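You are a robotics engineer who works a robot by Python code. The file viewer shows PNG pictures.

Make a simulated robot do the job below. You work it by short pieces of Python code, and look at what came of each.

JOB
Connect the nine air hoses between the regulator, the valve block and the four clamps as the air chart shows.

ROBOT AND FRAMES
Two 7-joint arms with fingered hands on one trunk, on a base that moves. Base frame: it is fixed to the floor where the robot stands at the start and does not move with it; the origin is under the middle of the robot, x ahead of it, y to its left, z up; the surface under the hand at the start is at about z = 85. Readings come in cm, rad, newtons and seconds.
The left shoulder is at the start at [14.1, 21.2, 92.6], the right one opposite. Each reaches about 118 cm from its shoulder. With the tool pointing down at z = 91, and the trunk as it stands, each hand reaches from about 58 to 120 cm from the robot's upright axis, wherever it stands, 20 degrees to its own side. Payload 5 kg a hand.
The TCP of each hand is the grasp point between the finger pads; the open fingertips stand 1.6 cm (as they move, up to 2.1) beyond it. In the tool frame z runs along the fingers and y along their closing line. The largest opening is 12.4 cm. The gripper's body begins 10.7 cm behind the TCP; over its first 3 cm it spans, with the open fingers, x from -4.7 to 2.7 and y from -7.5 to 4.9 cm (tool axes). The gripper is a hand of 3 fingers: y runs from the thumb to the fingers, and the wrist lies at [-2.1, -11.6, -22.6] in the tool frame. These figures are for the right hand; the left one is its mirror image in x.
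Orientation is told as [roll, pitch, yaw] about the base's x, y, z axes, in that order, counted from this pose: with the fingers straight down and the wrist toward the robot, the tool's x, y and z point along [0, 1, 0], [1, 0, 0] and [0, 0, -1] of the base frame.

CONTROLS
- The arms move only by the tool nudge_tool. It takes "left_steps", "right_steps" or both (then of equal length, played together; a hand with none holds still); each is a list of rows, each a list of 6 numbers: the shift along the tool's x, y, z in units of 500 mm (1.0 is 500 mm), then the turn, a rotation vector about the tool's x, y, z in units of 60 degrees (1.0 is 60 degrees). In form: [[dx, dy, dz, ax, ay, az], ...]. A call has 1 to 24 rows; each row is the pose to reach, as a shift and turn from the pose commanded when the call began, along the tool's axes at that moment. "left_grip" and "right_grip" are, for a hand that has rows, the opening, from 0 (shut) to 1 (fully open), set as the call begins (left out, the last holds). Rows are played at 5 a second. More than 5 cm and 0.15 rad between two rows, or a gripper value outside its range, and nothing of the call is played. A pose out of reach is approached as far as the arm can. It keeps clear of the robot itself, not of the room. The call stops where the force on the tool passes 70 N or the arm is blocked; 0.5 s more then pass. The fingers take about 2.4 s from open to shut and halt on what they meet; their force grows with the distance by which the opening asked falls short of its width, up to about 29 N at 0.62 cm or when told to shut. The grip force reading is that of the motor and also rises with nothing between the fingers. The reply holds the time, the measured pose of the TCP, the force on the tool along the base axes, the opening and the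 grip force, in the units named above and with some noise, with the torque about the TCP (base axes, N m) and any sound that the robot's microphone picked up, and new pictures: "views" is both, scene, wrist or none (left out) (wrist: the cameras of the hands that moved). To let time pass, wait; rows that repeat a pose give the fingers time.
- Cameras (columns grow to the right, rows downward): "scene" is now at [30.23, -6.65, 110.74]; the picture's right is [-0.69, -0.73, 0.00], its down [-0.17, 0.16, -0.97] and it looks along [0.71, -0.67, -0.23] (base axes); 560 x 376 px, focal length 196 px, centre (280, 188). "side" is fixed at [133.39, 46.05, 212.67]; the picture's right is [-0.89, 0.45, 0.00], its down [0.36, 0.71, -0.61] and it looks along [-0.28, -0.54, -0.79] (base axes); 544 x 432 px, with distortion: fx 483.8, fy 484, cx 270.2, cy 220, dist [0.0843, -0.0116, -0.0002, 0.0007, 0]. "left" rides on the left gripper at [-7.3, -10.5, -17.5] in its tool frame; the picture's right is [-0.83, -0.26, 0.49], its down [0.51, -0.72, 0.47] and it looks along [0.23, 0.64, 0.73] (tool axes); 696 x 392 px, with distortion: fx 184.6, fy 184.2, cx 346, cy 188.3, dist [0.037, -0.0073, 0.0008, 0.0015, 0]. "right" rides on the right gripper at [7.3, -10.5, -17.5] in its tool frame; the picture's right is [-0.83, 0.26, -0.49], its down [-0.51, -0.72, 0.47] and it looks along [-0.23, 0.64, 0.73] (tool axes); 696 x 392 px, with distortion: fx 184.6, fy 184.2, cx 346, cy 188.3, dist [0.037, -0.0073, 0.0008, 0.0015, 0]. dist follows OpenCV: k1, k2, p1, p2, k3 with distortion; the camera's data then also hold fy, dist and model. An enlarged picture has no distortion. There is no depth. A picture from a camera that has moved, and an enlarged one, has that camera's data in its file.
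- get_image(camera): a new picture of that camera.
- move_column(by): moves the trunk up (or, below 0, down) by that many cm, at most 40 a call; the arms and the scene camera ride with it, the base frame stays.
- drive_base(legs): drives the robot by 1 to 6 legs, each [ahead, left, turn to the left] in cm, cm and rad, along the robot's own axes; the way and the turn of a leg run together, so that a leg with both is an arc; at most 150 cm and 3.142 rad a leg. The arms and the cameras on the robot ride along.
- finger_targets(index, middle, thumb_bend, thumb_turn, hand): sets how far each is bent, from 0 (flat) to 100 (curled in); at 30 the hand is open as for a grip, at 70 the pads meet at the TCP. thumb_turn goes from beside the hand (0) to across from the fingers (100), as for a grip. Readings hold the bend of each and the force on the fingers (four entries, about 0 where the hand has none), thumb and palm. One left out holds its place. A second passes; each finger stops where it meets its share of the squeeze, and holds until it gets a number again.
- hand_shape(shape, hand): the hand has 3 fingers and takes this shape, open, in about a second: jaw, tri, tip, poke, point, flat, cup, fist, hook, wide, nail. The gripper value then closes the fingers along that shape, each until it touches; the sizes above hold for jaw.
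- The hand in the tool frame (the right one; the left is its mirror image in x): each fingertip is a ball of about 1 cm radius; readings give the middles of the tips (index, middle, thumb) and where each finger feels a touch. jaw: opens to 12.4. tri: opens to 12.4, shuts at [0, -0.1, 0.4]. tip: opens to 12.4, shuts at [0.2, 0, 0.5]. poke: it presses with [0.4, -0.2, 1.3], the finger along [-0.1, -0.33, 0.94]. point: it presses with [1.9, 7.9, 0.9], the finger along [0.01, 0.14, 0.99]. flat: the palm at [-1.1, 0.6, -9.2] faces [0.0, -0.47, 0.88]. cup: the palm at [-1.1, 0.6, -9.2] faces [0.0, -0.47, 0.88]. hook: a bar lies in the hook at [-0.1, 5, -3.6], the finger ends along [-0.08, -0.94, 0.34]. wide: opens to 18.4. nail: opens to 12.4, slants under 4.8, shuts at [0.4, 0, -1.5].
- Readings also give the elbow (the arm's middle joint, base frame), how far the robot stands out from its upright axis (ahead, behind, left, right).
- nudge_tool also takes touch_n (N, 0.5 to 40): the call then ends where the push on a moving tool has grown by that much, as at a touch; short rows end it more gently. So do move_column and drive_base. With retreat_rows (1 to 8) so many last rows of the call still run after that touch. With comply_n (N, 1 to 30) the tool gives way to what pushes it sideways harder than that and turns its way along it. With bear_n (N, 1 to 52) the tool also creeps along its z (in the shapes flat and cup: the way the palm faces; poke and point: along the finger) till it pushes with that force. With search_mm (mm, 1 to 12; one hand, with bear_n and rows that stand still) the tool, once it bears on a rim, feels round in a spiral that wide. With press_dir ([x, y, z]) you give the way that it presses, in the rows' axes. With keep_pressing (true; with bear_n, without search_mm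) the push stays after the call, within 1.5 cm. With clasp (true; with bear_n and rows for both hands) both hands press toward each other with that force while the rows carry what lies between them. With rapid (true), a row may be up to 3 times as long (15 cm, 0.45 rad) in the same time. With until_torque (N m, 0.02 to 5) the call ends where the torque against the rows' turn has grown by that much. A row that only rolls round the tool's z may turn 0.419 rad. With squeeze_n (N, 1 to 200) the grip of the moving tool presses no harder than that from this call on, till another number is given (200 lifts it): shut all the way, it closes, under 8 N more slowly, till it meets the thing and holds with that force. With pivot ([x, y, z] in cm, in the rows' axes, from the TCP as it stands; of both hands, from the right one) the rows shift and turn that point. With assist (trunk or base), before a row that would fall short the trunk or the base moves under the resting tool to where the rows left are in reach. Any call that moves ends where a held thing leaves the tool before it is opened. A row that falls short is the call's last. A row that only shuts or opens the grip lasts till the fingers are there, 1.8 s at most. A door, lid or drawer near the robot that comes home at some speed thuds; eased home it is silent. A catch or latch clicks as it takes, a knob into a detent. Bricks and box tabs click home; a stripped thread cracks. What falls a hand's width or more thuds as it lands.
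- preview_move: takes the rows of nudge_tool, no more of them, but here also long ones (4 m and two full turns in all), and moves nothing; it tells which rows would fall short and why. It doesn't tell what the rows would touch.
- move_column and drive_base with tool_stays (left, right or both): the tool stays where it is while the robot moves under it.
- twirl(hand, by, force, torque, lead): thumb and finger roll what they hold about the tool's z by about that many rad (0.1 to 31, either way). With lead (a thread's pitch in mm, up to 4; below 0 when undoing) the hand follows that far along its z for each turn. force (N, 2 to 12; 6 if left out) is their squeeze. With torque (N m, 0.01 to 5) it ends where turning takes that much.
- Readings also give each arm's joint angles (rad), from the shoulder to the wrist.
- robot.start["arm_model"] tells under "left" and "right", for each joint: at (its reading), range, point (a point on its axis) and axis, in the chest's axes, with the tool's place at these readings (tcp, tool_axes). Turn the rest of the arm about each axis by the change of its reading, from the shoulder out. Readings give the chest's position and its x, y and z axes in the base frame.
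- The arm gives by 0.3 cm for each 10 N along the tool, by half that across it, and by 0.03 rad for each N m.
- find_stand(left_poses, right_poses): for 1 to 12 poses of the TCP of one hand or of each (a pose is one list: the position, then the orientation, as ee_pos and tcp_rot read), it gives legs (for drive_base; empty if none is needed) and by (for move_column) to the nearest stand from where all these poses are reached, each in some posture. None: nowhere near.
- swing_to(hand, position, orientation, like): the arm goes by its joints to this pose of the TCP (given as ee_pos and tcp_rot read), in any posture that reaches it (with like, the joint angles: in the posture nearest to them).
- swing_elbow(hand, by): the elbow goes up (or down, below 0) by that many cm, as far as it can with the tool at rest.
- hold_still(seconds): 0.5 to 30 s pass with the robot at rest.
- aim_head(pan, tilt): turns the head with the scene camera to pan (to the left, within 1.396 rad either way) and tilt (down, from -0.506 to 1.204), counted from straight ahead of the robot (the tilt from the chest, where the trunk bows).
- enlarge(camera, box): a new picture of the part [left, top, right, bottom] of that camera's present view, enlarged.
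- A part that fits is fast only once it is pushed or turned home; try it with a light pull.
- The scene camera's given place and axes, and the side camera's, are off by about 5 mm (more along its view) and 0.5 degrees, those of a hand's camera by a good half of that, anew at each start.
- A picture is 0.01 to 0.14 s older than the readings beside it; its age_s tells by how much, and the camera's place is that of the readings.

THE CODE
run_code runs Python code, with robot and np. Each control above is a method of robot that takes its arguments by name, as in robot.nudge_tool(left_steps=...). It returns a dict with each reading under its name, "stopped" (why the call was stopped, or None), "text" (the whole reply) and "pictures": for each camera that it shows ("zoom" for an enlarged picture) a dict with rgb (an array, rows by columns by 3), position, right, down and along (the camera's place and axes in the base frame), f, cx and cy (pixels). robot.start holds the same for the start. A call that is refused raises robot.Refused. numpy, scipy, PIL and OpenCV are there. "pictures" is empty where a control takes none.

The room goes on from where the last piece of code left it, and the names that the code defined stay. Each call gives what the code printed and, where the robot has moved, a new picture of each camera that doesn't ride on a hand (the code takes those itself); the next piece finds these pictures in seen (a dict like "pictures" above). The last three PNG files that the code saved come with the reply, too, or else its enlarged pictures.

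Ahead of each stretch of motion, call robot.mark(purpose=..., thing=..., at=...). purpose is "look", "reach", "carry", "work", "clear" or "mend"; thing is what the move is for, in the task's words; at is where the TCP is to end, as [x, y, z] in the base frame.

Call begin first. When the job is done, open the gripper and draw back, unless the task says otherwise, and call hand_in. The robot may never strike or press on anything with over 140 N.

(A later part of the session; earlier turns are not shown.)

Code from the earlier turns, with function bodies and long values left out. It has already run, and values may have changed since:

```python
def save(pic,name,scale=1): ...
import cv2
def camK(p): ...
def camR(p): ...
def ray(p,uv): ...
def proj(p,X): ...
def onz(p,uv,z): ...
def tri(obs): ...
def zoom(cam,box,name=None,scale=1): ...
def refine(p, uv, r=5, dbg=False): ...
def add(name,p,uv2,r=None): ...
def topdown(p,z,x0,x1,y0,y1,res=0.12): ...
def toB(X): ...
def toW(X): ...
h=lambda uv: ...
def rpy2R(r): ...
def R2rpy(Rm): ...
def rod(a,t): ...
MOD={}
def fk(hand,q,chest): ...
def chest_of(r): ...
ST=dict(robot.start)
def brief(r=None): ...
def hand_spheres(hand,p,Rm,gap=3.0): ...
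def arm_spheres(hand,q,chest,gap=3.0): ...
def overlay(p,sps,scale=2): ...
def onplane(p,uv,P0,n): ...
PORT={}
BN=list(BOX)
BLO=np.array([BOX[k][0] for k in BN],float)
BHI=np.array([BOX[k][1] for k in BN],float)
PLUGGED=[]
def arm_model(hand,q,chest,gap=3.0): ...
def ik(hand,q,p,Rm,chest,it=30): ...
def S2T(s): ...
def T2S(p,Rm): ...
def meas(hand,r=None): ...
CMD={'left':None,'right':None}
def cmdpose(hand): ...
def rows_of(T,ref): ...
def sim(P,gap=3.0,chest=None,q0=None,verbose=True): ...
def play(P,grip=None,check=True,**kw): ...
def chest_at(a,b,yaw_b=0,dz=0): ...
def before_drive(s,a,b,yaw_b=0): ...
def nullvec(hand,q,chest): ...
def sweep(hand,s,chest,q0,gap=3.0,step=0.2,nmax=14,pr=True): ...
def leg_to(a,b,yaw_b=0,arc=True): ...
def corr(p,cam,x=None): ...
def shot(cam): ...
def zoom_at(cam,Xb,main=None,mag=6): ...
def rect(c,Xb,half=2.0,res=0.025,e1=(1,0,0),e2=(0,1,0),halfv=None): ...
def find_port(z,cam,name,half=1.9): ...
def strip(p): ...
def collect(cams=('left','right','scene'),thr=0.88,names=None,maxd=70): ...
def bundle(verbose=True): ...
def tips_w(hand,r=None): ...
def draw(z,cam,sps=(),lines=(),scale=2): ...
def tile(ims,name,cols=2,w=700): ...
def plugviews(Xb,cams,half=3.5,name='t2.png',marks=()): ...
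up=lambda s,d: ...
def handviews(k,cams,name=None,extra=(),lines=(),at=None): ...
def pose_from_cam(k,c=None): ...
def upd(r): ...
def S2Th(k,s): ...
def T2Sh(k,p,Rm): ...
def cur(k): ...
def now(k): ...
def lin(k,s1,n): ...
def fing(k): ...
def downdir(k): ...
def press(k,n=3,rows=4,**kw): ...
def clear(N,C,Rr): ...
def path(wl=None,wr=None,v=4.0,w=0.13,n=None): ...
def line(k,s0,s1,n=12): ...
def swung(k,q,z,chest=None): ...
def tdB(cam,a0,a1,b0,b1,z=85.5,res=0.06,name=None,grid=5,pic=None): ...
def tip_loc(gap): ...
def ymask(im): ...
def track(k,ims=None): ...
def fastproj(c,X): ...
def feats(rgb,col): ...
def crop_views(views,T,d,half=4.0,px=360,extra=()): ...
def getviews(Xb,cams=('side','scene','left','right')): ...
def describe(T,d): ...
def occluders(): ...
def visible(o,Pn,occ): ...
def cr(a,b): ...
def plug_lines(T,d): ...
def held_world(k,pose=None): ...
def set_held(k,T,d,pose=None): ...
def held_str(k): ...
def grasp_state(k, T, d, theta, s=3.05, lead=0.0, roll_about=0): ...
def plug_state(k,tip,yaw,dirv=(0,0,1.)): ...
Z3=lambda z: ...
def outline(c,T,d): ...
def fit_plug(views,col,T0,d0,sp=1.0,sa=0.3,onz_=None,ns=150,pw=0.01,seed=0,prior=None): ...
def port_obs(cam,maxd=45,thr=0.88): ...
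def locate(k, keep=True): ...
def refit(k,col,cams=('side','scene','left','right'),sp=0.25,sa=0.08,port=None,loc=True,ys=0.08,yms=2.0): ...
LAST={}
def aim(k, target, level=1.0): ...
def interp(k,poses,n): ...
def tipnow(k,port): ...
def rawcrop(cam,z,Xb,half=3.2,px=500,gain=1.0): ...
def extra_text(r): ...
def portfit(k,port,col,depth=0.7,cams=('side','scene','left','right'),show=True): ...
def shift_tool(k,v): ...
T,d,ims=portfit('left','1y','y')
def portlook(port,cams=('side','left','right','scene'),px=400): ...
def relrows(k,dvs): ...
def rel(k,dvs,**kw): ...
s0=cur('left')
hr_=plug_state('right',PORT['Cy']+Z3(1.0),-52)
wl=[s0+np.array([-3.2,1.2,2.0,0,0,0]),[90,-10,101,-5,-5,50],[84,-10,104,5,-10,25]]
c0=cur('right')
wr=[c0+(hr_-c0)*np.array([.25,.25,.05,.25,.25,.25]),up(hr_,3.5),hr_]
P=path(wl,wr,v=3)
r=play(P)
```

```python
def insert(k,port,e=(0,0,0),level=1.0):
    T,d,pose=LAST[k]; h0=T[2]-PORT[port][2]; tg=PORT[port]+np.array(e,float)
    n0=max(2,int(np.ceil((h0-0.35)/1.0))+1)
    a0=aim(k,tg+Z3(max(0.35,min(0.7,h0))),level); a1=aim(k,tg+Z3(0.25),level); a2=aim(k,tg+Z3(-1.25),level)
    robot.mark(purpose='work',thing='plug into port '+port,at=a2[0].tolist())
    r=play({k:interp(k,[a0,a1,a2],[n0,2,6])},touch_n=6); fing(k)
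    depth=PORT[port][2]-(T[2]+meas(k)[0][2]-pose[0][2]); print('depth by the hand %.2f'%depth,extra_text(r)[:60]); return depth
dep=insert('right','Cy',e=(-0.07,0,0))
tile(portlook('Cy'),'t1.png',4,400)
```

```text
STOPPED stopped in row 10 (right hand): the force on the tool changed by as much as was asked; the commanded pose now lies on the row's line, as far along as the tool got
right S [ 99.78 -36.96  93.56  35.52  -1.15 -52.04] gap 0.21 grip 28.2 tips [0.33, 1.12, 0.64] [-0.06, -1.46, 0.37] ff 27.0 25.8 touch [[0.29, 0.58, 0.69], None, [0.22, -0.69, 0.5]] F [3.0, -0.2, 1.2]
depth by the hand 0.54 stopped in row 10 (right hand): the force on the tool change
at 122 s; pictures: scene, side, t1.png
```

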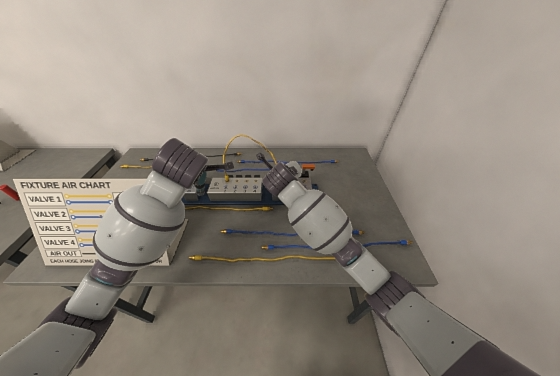

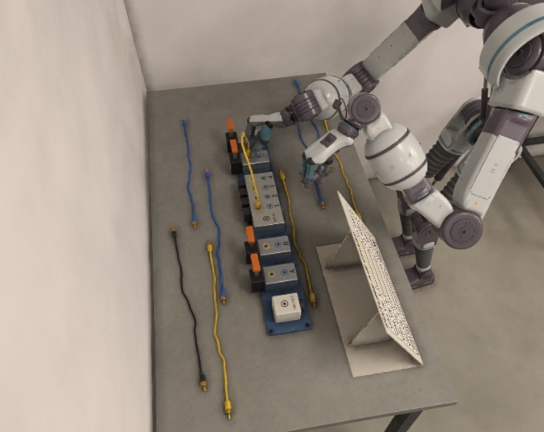

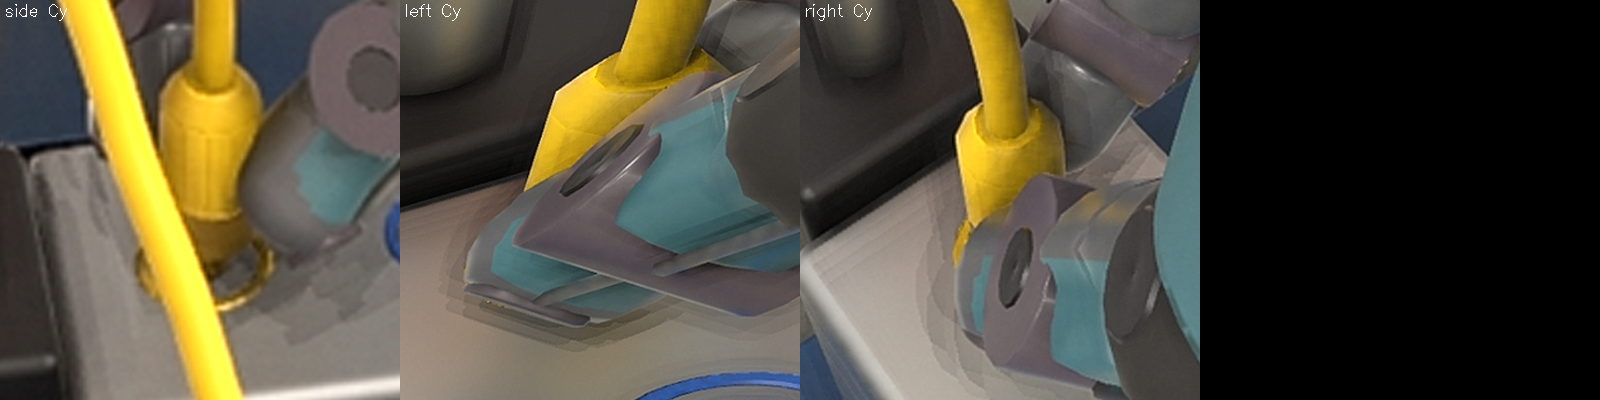

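```python
s0=now('right'); print(track('right'))
r=rel('right',[np.array([0.22,0.05,0])]*7,bear_n=21,press_dir=downdir('right')); fing('right'); print('moved',now('right')-s0,track('right'))
tile(portlook('Cy'),'t1.png',4,400)
```

```text
[(280, 314), (275, 331), (265, 344), (270, 344)]
  > heard: snap
right S [ 99.96 -36.99  92.69  36.04  -1.38 -51.92] gap 0.21 grip 28.0 tips [0.33, 1.12, 0.64] [0.06, -1.43, 0.44] ff 28.9 32.2 touch [[0.44, 0.66, 0.57], None, [0.17, -0.85, 0.62]] F [-0.09, -0.29, 13.71]
moved [ 0.18 -0.03 -0.87  0.52 -0.23  0.11] [(275, 308), (265, 330), (263, 340), (266, 341)]
at 124 s; pictures: scene, side, t1.png
```

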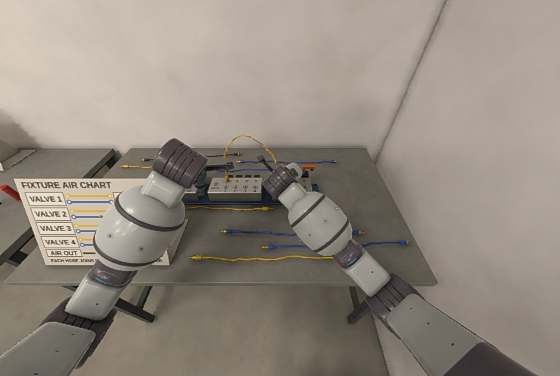

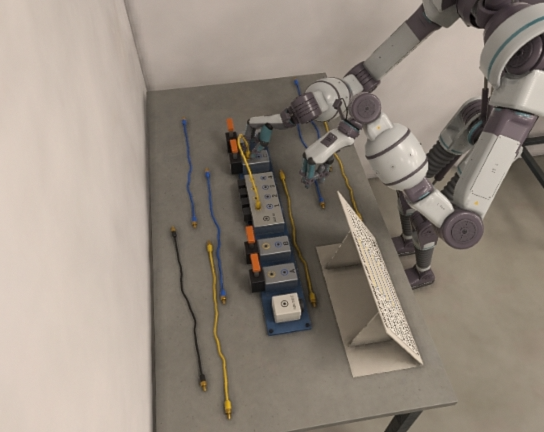

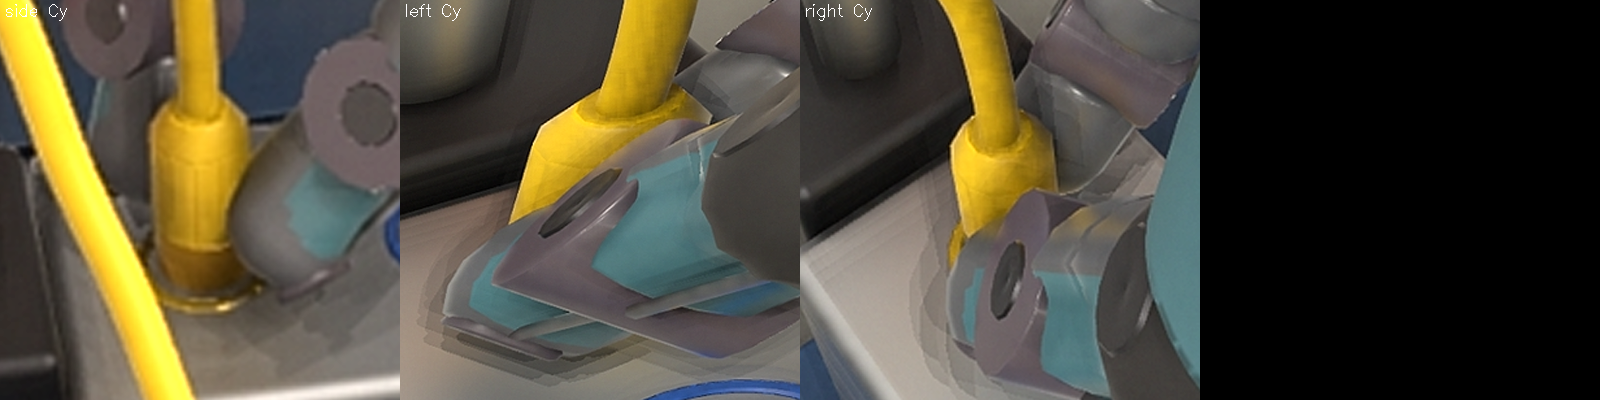

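```python
def pull(k,n=4,rows=5,rise=0.0):
    s0=now(k); upd_=(cmdpose(k)[1].T@np.array([0,0,1.])).tolist()
    r=rel(k,[Z3(rise*min(1,(i+1)/2)) for i in range(rows)],bear_n=n,press_dir=upd_); fing(k); print('pull: moved',now(k)-s0); return r
robot.mark(purpose='work',thing='yellow plug in clamp C, light pull',at=ST['right_ee_pos'])
r=pull('right',rise=0.9)
tile(portlook('Cy',('side',)),'t1.png',4,400)
```

```text
> heard: pop
right S [100.1  -36.98  93.77  35.41  -1.26 -51.92] gap 0.29 grip 12.7 tips [0.32, 1.3, 0.57] [0.06, -1.43, 0.44] ff 14.2 15.4 touch [[0.32, 0.56, 0.62], None, [0.21, -0.65, 0.64]] F [-1.21, 1.05, -2.87]
pull: moved [ 0.14  0.01  1.07 -0.63  0.11 -0.  ]
at 126 s; pictures: scene, side, t1.png
```

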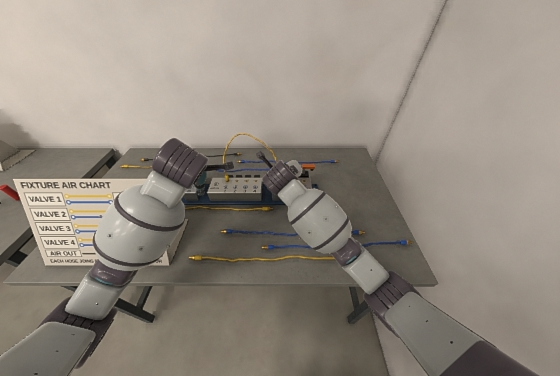

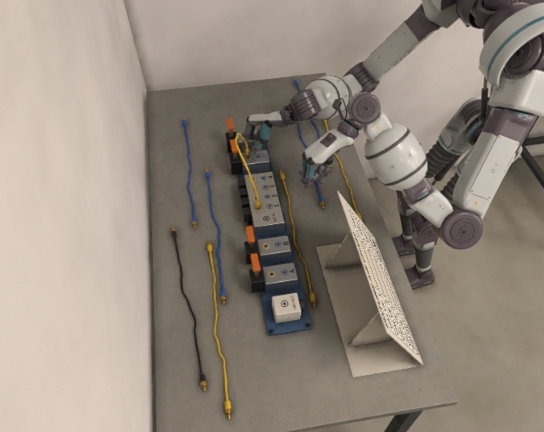

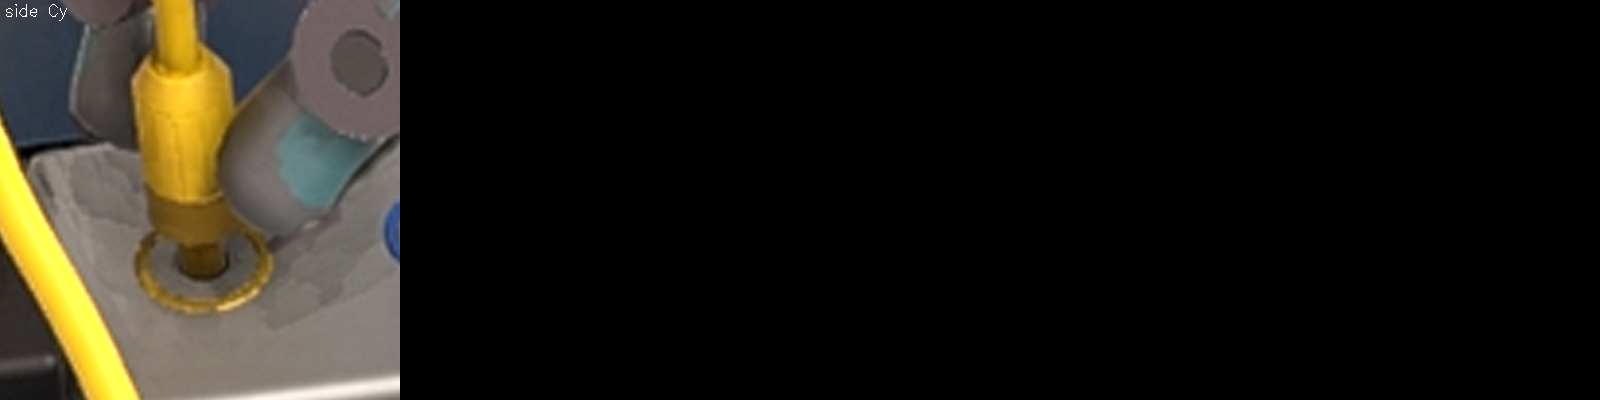

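```python
robot.mark(purpose='mend',thing='yellow plug in clamp C',at=ST['right_ee_pos'])
r=rel('right',[np.array([-0.04,0.03,z]) for z in (0.2,0.4)]); fing('right'); s0=now('right')
r=rel('right',[Z3(-z) for z in np.arange(1,8)*0.25],touch_n=6); fing('right'); print('moved',now('right')-s0)
tile(portlook('Cy',('side',)),'t1.png',4,400)
```

```text
right S [ 99.94 -36.91  94.14  35.29  -1.2  -52.1 ] gap 0.26 grip 12.4 tips [0.32, 1.3, 0.57] [0.13, -1.53, 0.46] ff 13.1 13.7 touch [[0.34, 0.63, 0.65], None, [0.28, -0.72, 0.6]] F [-0.4, -0.3, -0.3]
  > stopped in row 6 (right hand): the force on the tool changed by as much as was asked; the commanded pose now lies on the row's line, as far along as the tool got
right S [100.02 -36.98  93.32  35.29  -1.15 -52.1 ] gap 0.24 grip 28.4 tips [0.33, 1.22, 0.58] [-0.12, -1.33, 0.34] ff 25.6 25.8 touch [[0.45, 0.58, 0.65], None, [0.24, -0.71, 0.53]] F [-0.5, -0.2, -1.9]
moved [ 0.07 -0.07 -0.82  0.    0.06 -0.  ]
at 128 s; pictures: scene, side, t1.png
```

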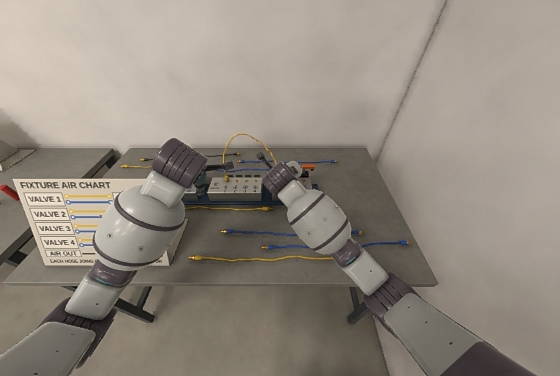

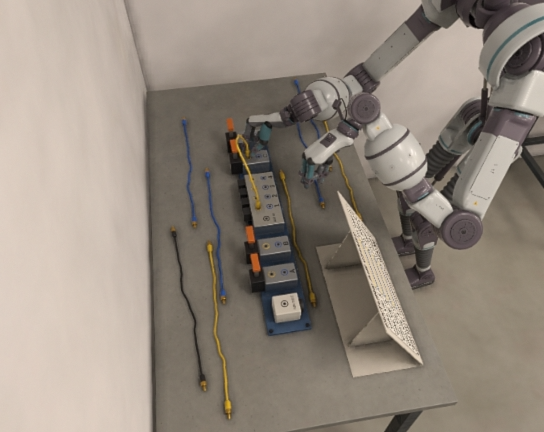

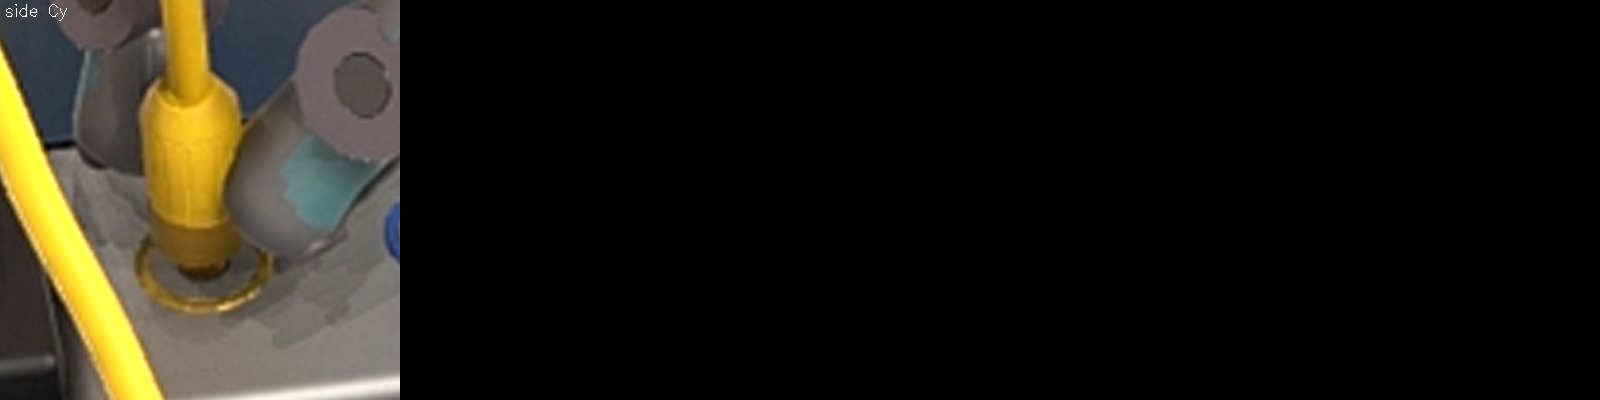

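```python
s0=now('right')
r=rel('right',[Z3(-z) for z in (0.4,0.8,1.2,1.5,1.8,1.8,1.3,0.8,0.8,0.8)]); fing('right'); print('moved',now('right')-s0)
tile(portlook('Cy',('side',)),'t1.png',4,400)
```

```text
> heard: snap
right S [100.   -36.92  92.84  35.52  -1.2  -52.21] gap 0.2 grip 13.3 tips [0.33, 1.22, 0.58] [-0.34, -1.4, 0.28] ff 16.5 16.4 touch [[0.35, 0.61, 0.62], None, [-0.06, -0.67, 0.62]] F [-0.68, -1.18, 0.16]
moved [-0.02  0.06 -0.49  0.23 -0.06 -0.11]
at 131 s; pictures: scene, side, t1.png
```

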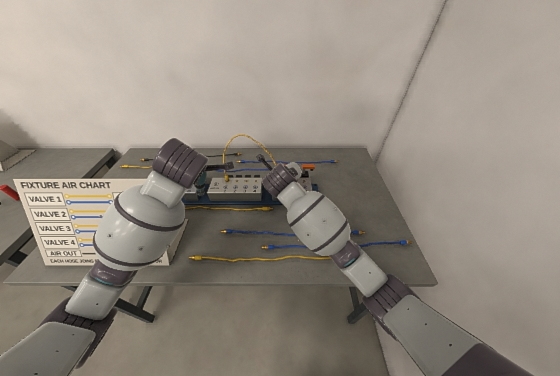

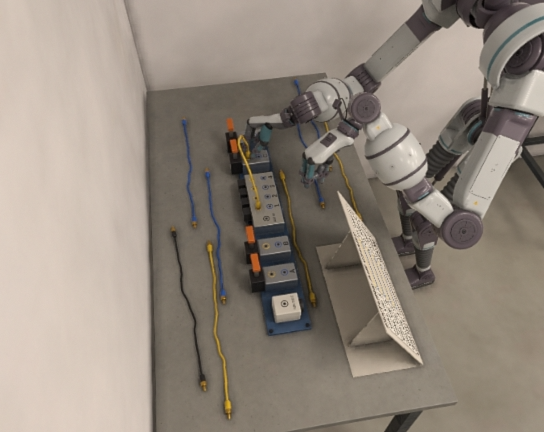

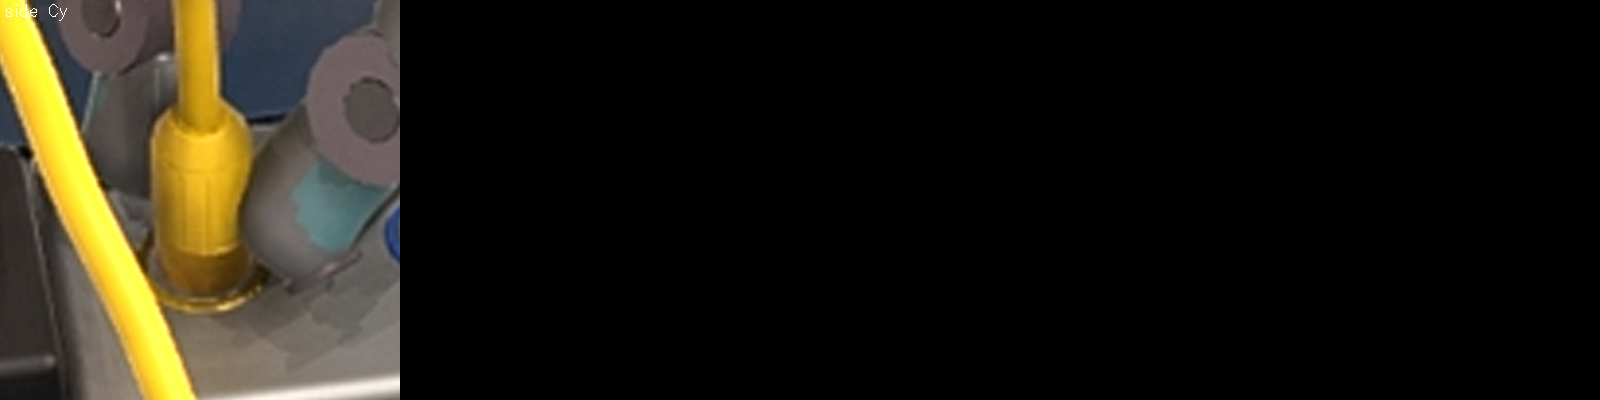

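```python
def pull(k,f0=None):
    f0=ST.get(k+'_mean force',ST[k+'_wrist_force'])[2] if f0 is None else f0
    dz=np.clip((f0+4.0)/14,0.15,0.7); s0=now(k)
    robot.mark(purpose='work',thing='plug, light pull',at=ST[k+'_ee_pos'])
    r=rel(k,[Z3(dz*u) for u in (0.5,1,1,1)]); fing(k); print('pull %.2f: hand rose %.2f'%(dz,now(k)[2]-s0[2])); return r
r=pull('right')
tile(portlook('Cy',('side',)),'t1.png',4,400)
```

```text
right S [ 99.98 -37.06  92.84  35.12  -1.26 -52.27] gap 0.18 grip 28.2 tips [0.29, 1.09, 0.55] [-0.06, -1.28, 0.34] ff 24.8 22.9 touch [[0.47, 0.47, 0.67], None, [0.23, -0.64, 0.53]] F [-2.38, -3.55, -4.15]
pull 0.30: hand rose 0.01
at 132 s; pictures: scene, side, t1.png
```

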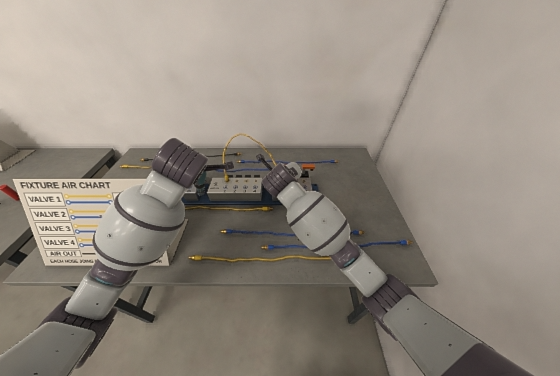

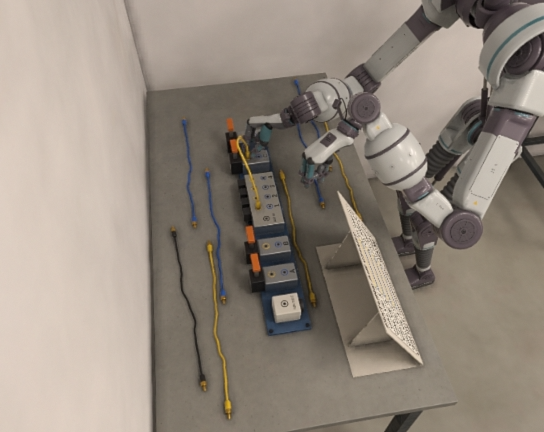

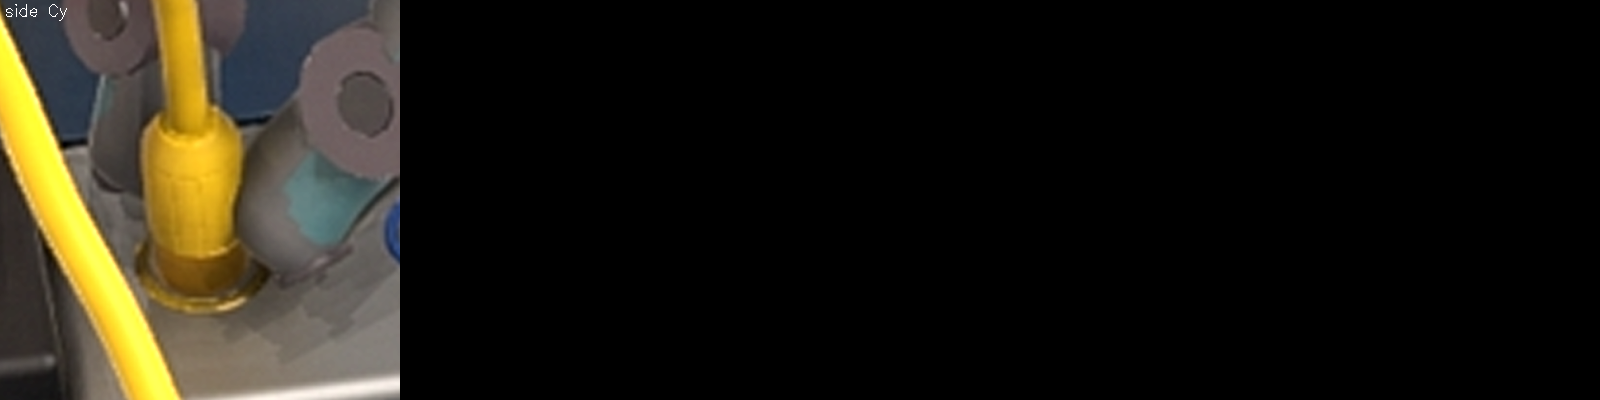

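```python
PLUGGED.append('Cy')
def ins_state(k,port,theta,yaw,dz=1.75):
    return np.r_[PORT[port]+Z3(dz),(90-theta)*(1 if k=='right' else -1),0,yaw]
def best(k,s,ch,q0,j2=0.2,gap=1.5,allq=False):
    out=[]
    for q in sweep(k,s,ch,q0,pr=False,step=0.2,nmax=16):
        if q[1]<j2 and q[0]<1.0: continue
        N,C,Rr=arm_model(k,q,ch,gap); c=clear(N[17:],C[17:],Rr[17:]) if False else clear(N,C,Rr)
        rng=MOD[k]['rng']; out.append((c[1][0],c[0],q,toB(fk(k,q,ch)[2][3]),np.minimum(q-rng[:,0],rng[:,1]-q).min()))
    return out
qL=np.array([0.8,0.25,-0.35,1.7,-0.3,-1.7,1.6]); qR=np.array([0.9,0.3,-0.5,1.2,0,-1.2,0.0])
for stand in ((22,-36.7,0),(30,-44,15),(32,-46,30),(36,-50,40)):
    ch=chest_at(*stand); print('stand',stand)
    for k,port,th_,yaw,q0 in (('left','Ay',75,100,qL),('left','Ab',75,110,qL),('left','By',75,90,qL),('left','OUT',75,120,qL),('right','OUT',58,70,qR),('right','Ay',75,85,qR)):
        o=best(k,ins_state(k,port,th_,yaw),ch,q0)
        if not o: print('  ',k,port,'none'); continue
        print('  ',k,port,' '.join('z%.0f:%.0f'%(x[3][2],x[0]) for x in o[::2]),'| first',o[0][1],o[0][2])
```

```text
stand (22, -36.7, 0)
   left Ay z108:5 z108:5 z108:5 z108:5 z103:3 z98:-7 z100:-8 z104:-7 z109:-8 z114:-6 z119:-4 z124:-2 z129:-0 z135:2 | first (1.3, 'ttip', 'postA') [ 1.19 -0.4   0.97  1.47 -1.32 -1.19  1.05]
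   left Ab z104:4 z96:-5 z98:-8 z98:-8 z98:-8 z98:-8 z98:-8 z98:-8 z98:-8 | first (1.9, 'ttip', 'blkA') [ 1.07 -0.35  0.8   1.52 -1.29 -1.39  1.22]
   left By z96:-0 z99:-4 z103:-6 z108:-6 z113:-6 z119:-4 z124:-2 z130:-0 z136:2 | first (-0.4, 'fa19', 'CHART') [ 0.81  0.23 -0.13  1.58 -0.41 -1.85  1.51]
   left OUT z134:6 z129:5 z124:4 z118:2 z112:1 z107:-1 z103:-3 z100:-6 z101:-7 z103:-8 z107:-8 z111:-7 z116:-6 z120:-3 z125:-1 z129:0 | first (1.8, 'ttip', 'reg') [ 1.88 -0.23  2.09  1.28 -2.52 -0.71  1.68]
   right OUT none
   right Ay none
stand (30, -44, 15)
   left Ay z103:4 z103:4 z103:4 z103:4 z103:4 z100:-8 z104:-8 z109:-8 z114:-6 z120:-4 z126:-2 z131:0 z137:3 | first (1.3, 'ttip', 'postA') [ 1.   -0.4   0.6   1.49 -1.09 -1.33  1.01]
   left Ab z97:-6 z100:-8 z105:-8 z110:-7 z115:-6 z121:-4 z126:-2 z132:0 z138:3 | first (-5.7, 'fa19', 'CHART') [ 0.85  0.26 -0.23  1.54 -0.36 -1.94  1.67]
   left By z96:-0 z100:-3 z105:-5 z110:-6 z116:-5 z123:-3 z129:-1 z135:2 z141:4 | first (-0.4, 'fa19', 'CHART') [ 0.83  0.24 -0.35  1.63 -0.27 -1.84  1.53]
   left OUT z112:2 z112:2 z112:2 z111:2 z107:0 z103:-2 z101:-6 z103:-7 z106:-8 z110:-7 z115:-6 z120:-4 z125:-2 z130:0 z135:2 | first (1.8, 'ttip', 'reg') [ 1.3  -0.4   1.06  1.28 -1.51 -1.19  1.27]
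   right OUT none
   right Ay none
stand (32, -46, 30)
   left Ay z101:-5 z104:-7 z108:-8 z113:-6 z119:-4 z125:-2 z131:0 z137:3 z142:5 | first (-5.3, 'fa19', 'CHART') [ 1.    0.09 -0.44  1.33 -0.29 -1.73  1.55]
   left Ab z102:-7 z106:-8 z111:-7 z117:-5 z123:-3 z129:-1 z135:2 z141:4 | first (-7.0, 'fa14', 'CHART') [ 1.04  0.22 -0.62  1.4  -0.13 -1.89  1.82]
   left By z101:-2 z106:-3 z112:-4 z118:-4 z125:-2 z132:1 z138:4 z144:6 | first (-1.7, 'fa19', 'CHART') [ 1.03  0.2  -0.74  1.5  -0.05 -1.79  1.68]
   left OUT z108:-1 z108:-1 z108:-1 z108:-1 z108:-1 z106:-2 z104:-4 z104:-6 z105:-8 z107:-8 z110:-7 z114:-6 z119:-4 z124:-2 z129:0 z134:2 z138:4 | first (-1.2, 'fa19', 'CHART') [ 1.17 -0.4   0.56  1.09 -1.25 -1.38  1.39]
   right OUT none
   right Ay z130:15 z128:15 z125:15 z122:15 z119:15 z117:15 z115:15 z113:13 z113:11 z114:10 | first (-0.2, 'mDIP', 'armA') [ 1.8  -0.01 -2.2   0.65  2.74 -0.74 -0.71]
stand (36, -50, 40)
   left Ay z102:-4 z105:-7 z109:-8 z115:-6 z121:-4 z127:-2 z133:1 z138:3 z143:5 | first (-4.2, 'fa14', 'CHART') [ 1.04  0.02 -0.53  1.28 -0.26 -1.66  1.51]
   left Ab z102:-5 z105:-7 z110:-7 z115:-5 z121:-3 z128:-1 z134:1 z140:4 | first (-4.8, 'fa14', 'CHART') [ 1.03  0.08 -0.6   1.35 -0.22 -1.81  1.69]
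   left By z102:-0 z107:-2 z113:-3 z120:-2 z127:-1 z134:2 z140:5 z146:7 | first (-0.2, 'fa19', 'CHART') [ 1.06  0.13 -0.82  1.47 -0.02 -1.73  1.63]
   left OUT z108:-2 z108:-2 z108:-2 z108:-2 z108:-2 z108:-2 z106:-4 z106:-6 z107:-8 z109:-8 z112:-7 z116:-5 z121:-3 z125:-1 z130:1 z135:2 z138:4 | first (-1.7, 'fa19', 'CHART') [ 1.15 -0.4   0.36  0.99 -1.11 -1.4   1.41]
   right OUT z124:14 z123:14 z122:13 z121:13 z120:13 z119:12 z119:11 z119:10 z119:9 z119:8 z120:8 z121:8 z122:8 z123:8 z124:8 z124:9 | first (1.8, 'ttip', 'reg') [ 1.66 -0.06 -2.06  0.31  2.8  -0.78 -0.44]
   right Ay z110:8 z108:10 z108:13 z108:15 z110:15 z113:15 z117:15 z121:15 z125:15 z129:15 z132:15 z135:15 | first (-0.2, 'mDIP', 'armA') [ 1.22 -0.36  0.46  0.9   0.06 -1.48 -0.77]
at 132 s; pictures: none, as the robot has not moved
```

```python
qLu=np.array([1.9,0.5,-2.2,1.6,0.8,-1.3,2.2]); qRn=np.array([0.9,0.3,-0.7,1.5,-0.2,-1.5,1.4]); qRu=np.array([1.7,0.4,-1.9,1.0,0.3,-1.3,0.9])
def report(k,nm,s,ch,q0):
    o=best(k,s,ch,q0)
    if not o: print('  ',k,nm,'none'); return
    o=sorted(o,key=lambda x:x[3][2]); sel=[o[i] for i in sorted(set(np.linspace(len(o)//2,len(o)-1,4).astype(int)))]
    print('  ',k,nm,' '.join('z%.0f:%.0f/%.0f'%(x[3][2],x[0],x[1][0]) for x in sel),'| top',*sel[-1][1][1:],sel[-1][2])
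for stand in ((33,-25,0),(33,-10,0),(35,5,0)):
    ch=chest_at(*stand); print('stand',stand)
    report('left','Ay75',ins_state('left','Ay',75,90),ch,qLu); report('left','Ab75',ins_state('left','Ab',75,100),ch,qLu)
    report('left','Bb75',ins_state('left','Bb',75,90),ch,qLu); report('left','OUT75',ins_state('left','OUT',75,110),ch,qLu); report('left','OUT75/0',ins_state('left','OUT',75,-20),ch,qLu)
    report('left','Y4L',[117.7,44.3,85.9,58,-3,0],ch,np.array([1.9,0.4,-2.2,1.0,0.3,-1.2,1.0]))
    report('right','KR',[128.5,-12.6,85.9,-58,-3,6],ch,qRu); report('right','IN',ins_state('right','IN',56,-40),ch,qRn); report('right','2y',ins_state('right','2y',56,-45),ch,qRn)
```

```text
stand (33, -25, 0)
   left Ay75 z126:-1/-1 z132:1/1 z138:4/1 z144:5/1 | top tip postA [ 2.19  0.73 -2.51  1.9   1.1  -1.35  2.94]
   left Ab75 z127:-1/-1 z130:0/0 z133:1/1 z136:2/2 | top ttip blkA [ 1.95  0.89 -2.15  1.95  1.04 -1.66  2.99]
   left Bb75 z127:-1/-1 z130:0/0 z134:2/2 | top fa14 CHART [ 1.87  0.77 -2.06  2.    1.   -1.71  2.98]
   left OUT75 z130:1/1 z133:2/2 z135:3/2 z141:5/2 | top ttip reg [ 2.14  0.88 -2.43  1.8   1.19 -1.48  2.99]
   left OUT75/0 z135:2/2 z139:3/2 z139:3/2 z139:3/2 | top ttip reg [ 2.27  1.22 -2.56  1.63  2.36 -0.4  -0.5 ]
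   left Y4L z114:-4/-4 z119:-4/-4 z124:-1/-1 z130:4/1 | top imid table [ 1.8   0.74 -2.46  1.08  0.38 -0.86  1.12]
   right KR none
   right IN z116:6/0 z120:6/0 z124:6/0 z132:6/0 | top mPIP plug1y [ 1.85  0.17 -2.1   1.89  0.57 -1.42  2.95]
   right 2y z111:14/2 z115:14/2 z123:14/2 z131:14/2 | top ttip plug1y [ 1.82  0.34 -2.08  1.96  0.52 -1.44  2.93]
stand (33, -10, 0)
   left Ay75 z119:-2/-2 z119:-2/-2 z123:-0/-0 z133:4/1 | top tip postA [ 1.85  0.64 -2.01  1.88  1.04 -1.72  2.97]
   left Ab75 none
   left Bb75 none
   left OUT75 z123:-0/-0 z123:-0/-0 z123:-0/-0 z123:-0/-0 | top fa19 CHART [ 1.53  0.82 -1.59  1.84  0.95 -1.99  3.  ]
   left OUT75/0 z141:3/2 z141:4/2 z141:4/2 z141:4/2 | top ttip reg [ 2.25  1.06 -2.55  1.84  1.66 -0.23  0.36]
   left Y4L z112:-5/-5 z119:-4/-4 z126:2/1 z133:6/1 | top imid table [ 1.88  0.58 -2.56  1.26  0.5  -1.08  1.22]
   right KR z116:6/0 z116:6/0 z116:6/1 z116:6/1 | top imid table [ 1.49 -0.35 -2.46  0.17  0.96 -1.11  0.72]
   right IN z112:6/0 z119:6/0 z127:6/0 z135:6/0 | top mPIP plug1y [ 1.91  0.46 -2.21  2.08  0.44 -1.33  2.94]
   right 2y z113:14/2 z120:14/2 z126:14/2 z137:14/2 | top ttip plug1y [ 1.97  0.59 -2.3   2.1   0.42 -1.26  2.97]
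stand (35, 5, 0)
   left Ay75 none
   left Ab75 none
   left Bb75 none
   left OUT75 none
   left OUT75/0 z124:-2/-2 z129:-0/-0 z136:2/2 z143:3/2 | top ttip reg [ 2.2   0.85 -2.51  2.    0.7  -0.32  1.51]
   left Y4L z112:-0/-0 z117:0/0 z125:4/1 z133:8/1 | top imid table [ 1.87  0.44 -2.49  1.39  0.58 -1.3   1.25]
   right KR z113:14/-1 z118:15/1 z122:15/1 z127:15/1 | top imid table [ 1.76  0.02 -2.47  0.91  0.81 -1.2   1.06]
   right IN z114:6/0 z120:6/0 z128:6/0 z138:6/0 | top mPIP plug1y [ 2.03  0.76 -2.41  2.21  0.27 -1.17  2.92]
   right 2y z117:14/2 z124:14/2 z131:14/2 z139:14/2 | top ttip plug1y [ 2.09  0.89 -2.48  2.18  0.25 -1.08  2.9 ]
at 132 s; pictures: none, as the robot has not moved
```

```python
SOFT=[]
def arch_pts(p1,p2,n=24):
    a,b=PORT[p1]+Z3(3.25),PORT[p2]+Z3(3.25); w=np.linalg.norm(a-b)/2; hgt=17.5 if w<12.5 else (16.5 if w<13.5 else 15)
    u=np.linspace(0,np.pi,n); return (a+b)/2+(a-b)/2*np.cos(u)[:,None]+hgt*np.sin(u)[:,None]*np.array([0,0,1.])
ARCH=[('1y','Cy')]
def soft(k,P,chest=None,q0=None):
    chest=chest or chest_of(ST); q=np.array((q0 or {}).get(k,ST[k+'_joint angles']),float); out=[]
    for i,(p,Rm) in enumerate(P[k]):
        q,e=ik(k,q,p,Rm,chest); N,C,Rr=arm_model(k,q,chest,1.0); w=(99,)
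        for ar in ARCH:
            D=np.linalg.norm(C[:,None]-arch_pts(*ar)[None],axis=2).min(1)-Rr-0.3; j=np.argmin(D); w=min(w,(round(float(D[j]),1),N[j],'-'.join(ar),i))
        out.append(w)
    print('  arches',k,*min(out))
# wall behind the table, from the floor line if seen; and far plugs
sd=shot('side')
FAR={}
for nm,col,T0,d0 in (('B4R','b',[121.6,-68.7,85.78],[0,1,0]),('B3R','b',[115.3,-39.7,85.78],[0,1,0]),('KR','k',[128.8,-15.4,85.78],[-0.1,1,0]),('Y4R','y',[117.7,-7.8,85.78],[0,1,0]),('Y1R','y',[89.2,-34.1,85.78],[0,1,0])):
    v=getviews(np.array(T0)+2*np.array(d0),('side',)); T,d,sc=fit_plug(v,col,T0,d0,sp=0.5,sa=0.1,onz_=85.78); FAR[nm]=(T,d); print(nm,describe(T,d),sc)
    ims=(ims if nm!='B4R' else [])+crop_views(v,T,d,px=280)
tile(ims,'t1.png',5,280)
S5=(35,-30,15)
c0=cur('right'); CMD['right']=None
wr=[c0+np.array([-2.4,-2.0,1.6,0,0,0]),[98,-48,102,25,-5,-30],[108,-62,100,0,-10,0]]
lp=before_drive([60,6,108,0,-40,15],*S5); l0=cur('left'); print(lp)
wl=[l0+(lp-l0)*0.15,l0+(lp-l0)*0.55,lp]
P=path(wl,wr); Q=sim(P,gap=2.5); soft('right',P)
ch=chest_at(*S5); qq,e=ik('right',Q['right'],*P['right'][-1],ch,100); print(qq,toB(fk('right',qq,ch)[2][3]),clear(*arm_model('right',qq,ch)),clear(*arm_model('left',Q['left'],ch)))
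```

```text
B4R tip [121.39 -68.71  85.78] dir [0.02 1.   0.  ] elev 0.0 az 89.0 side 0.23/0.72
B3R tip [115.19 -39.52  85.78] dir [0. 1. 0.] elev 0.0 az 89.9 side 0.33/0.82
KR tip [128.72 -15.29  85.78] dir [-0.1   0.99  0.  ] elev 0.0 az 96.0 side 0.28/0.85
Y4R tip [117.63  -7.62  85.78] dir [-0.01  1.    0.  ] elev 0.0 az 90.3 side 0.38/0.82
Y1R tip [ 89.06 -33.88  85.78] dir [0. 1. 0.] elev 0.0 az 89.7 side 0.33/0.82
[ 55.25  -8.44 108.     0.   -40.     0.04]
 sim left N 14 | near -1.2 DIP CHART 6 | chart -1.2 DIP 6 | ikerr 29.67 lim 0.00 q [-0.59 -0.34  0.62  2.51  1.04 -0.83 -0.68] elbow [ -7.39 -29.9  102.03]
 sim right N 14 | near 0.5 el1 wallR 12 | chart 30.1 cam 0 | ikerr 0.00 lim 0.43 q [ 1.07  0.66 -0.69  1.62  0.52 -1.2   0.61] elbow [ 55.76 -85.8  108.84]
 arms apart 9.6 cam wr2 0
  arches right 0.9 tip 1y-Cy 0
[ 0.36  1.44 -0.32  2.09  0.63 -0.96  1.1 ] [ 60.55 -94.26 126.84] ((-6.6, 'el1', 'wallR'), (54.5, 'cam')) ((6.3, 'imid', 'table'), (9.5, 'tip'))
at 132 s; pictures: t1.png
```

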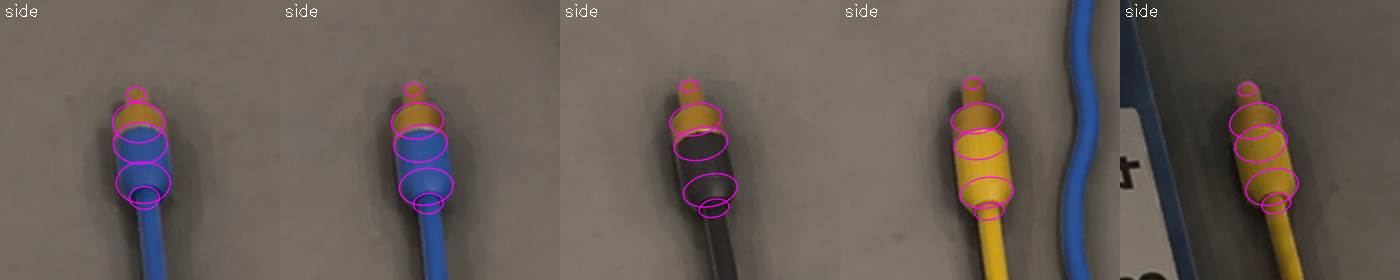

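```python
import inspect
names=['upd','brief','meas','cmdpose','cur','now','S2Th','T2Sh','up','path','lin','line','interp','play','rel','press','pull','downdir','shift_tool','sim','soft','clear','arm_model','ik','fk','sweep','best','report','swung','ins_state','chest_of','chest_at','leg_to','before_drive','shot','zoom','zoom_at','getviews','fit_plug','describe','crop_views','plugviews','tdB','tile','handviews','track','set_held','held_world','held_str','refit','aim','insert','plug_state','grasp_state','portlook','portfit']
print(BN,BLO,BHI)
print({k:MOD[k]['rng'].T for k in MOD})
brief()
a=shot('side'); b=shot('scene')
tile([np.asarray(a['rgb']).astype(np.uint8),np.asarray(b['rgb']).astype(np.uint8)],'v.png',cols=2,w=1000)
tdB('side',58,138,-92,55,res=0.1,name='td.png',pic=a)
```

```text
['table', 'plate', 'valve', 'sol', 'reg', 'wallR', 'wallB', 'chartbase', 'blkA', 'postA', 'rodA', 'armA', 'blkB', 'postB', 'rodB', 'armB', 'blkC', 'postC', 'rodC', 'armC', 'blkD', 'postD', 'rodD', 'armD'] [[  60.    -87.5    80.  ]
 [  92.05  -54.7    85.  ]
 [  93.35  -29.     85.  ]
 [ 102.95  -28.     85.  ]
 [  93.45   18.5    85.  ]
 [-100.   -120.      0.  ]
 [ 138.   -120.      0.  ]
 [  65.      0.2    85.  ]
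 [  93.45    8.55   85.  ]
 [ 102.95    9.1    85.  ]
 [ 104.25   10.75   92.  ]
 [ 103.95    6.6    95.  ]
 [  93.45   -1.45   85.  ]
 [ 102.95   -0.9    85.  ]
 [ 104.25    0.75   92.  ]
 [ 103.95   -3.4    95.  ]
 [  93.45  -39.96   85.  ]
 [ 102.95  -39.41   85.  ]
 [ 104.25  -37.76   92.  ]
 [ 103.95  -41.91   95.  ]
 [  93.45  -51.     85.  ]
 [ 102.95  -50.45   85.  ]
 [ 104.25  -48.8    92.  ]
 [ 103.95  -52.95   95.  ]] [[137.    52.    85.  ]
 [104.45  27.5   85.9 ]
 [102.95  -6.6   91.1 ]
 [105.65 -12.2   90.6 ]
 [101.65  24.4   91.2 ]
 [200.   -95.3  250.  ]
 [160.   200.   250.  ]
 [ 84.6   42.    85.6 ]
 [102.95  14.35  91.1 ]
 [107.15  13.7   92.  ]
 [105.75  12.25  95.3 ]
 [106.05  12.2   96.4 ]
 [102.95   4.35  91.1 ]
 [107.15   3.7   92.  ]
 [105.75   2.25  95.3 ]
 [106.05   2.2   96.4 ]
 [102.95 -34.16  91.1 ]
 [107.15 -34.81  92.  ]
 [105.75 -36.26  95.3 ]
 [106.05 -36.31  96.4 ]
 [102.95 -45.2   91.1 ]
 [107.15 -45.85  92.  ]
 [105.75 -47.3   95.3 ]
 [106.05 -47.35  96.4 ]]
{'left': array([[-1.15, -0.4 , -2.57,  0.03, -2.86, -2.01, -3.  ],
       [ 2.97,  2.57,  2.57,  2.51,  2.86,  2.01,  3.  ]]), 'right': array([[-1.15, -0.4 , -2.57,  0.03, -2.86, -2.01, -3.  ],
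       [ 2.97,  2.57,  2.57,  2.51,  2.86,  2.01,  3.  ]])}
t 132.1 stopped None base [10.06, -41.55, -0.297] chest [11.73, -42.34, 134.54] bow 15.4
  left tcpB [ 84.11  -9.96 104.81] F [0.2, 0.1, 1.1] gap 2.53 grip 0.1 elbowB [45.49  8.43 98.08] q [ 0.7   0.56 -0.38  2.27  0.03 -1.93  0.81]
  right tcpB [ 99.65 -37.43  93.11] F [-1.7, -5.6, -3.9] gap 0.18 grip 28.2 elbowB [ 50.81 -65.91  94.13] q [ 0.78  0.21 -0.69  1.77 -0.23 -1.52  1.77]
at 132 s; pictures: v.png, td.png
```

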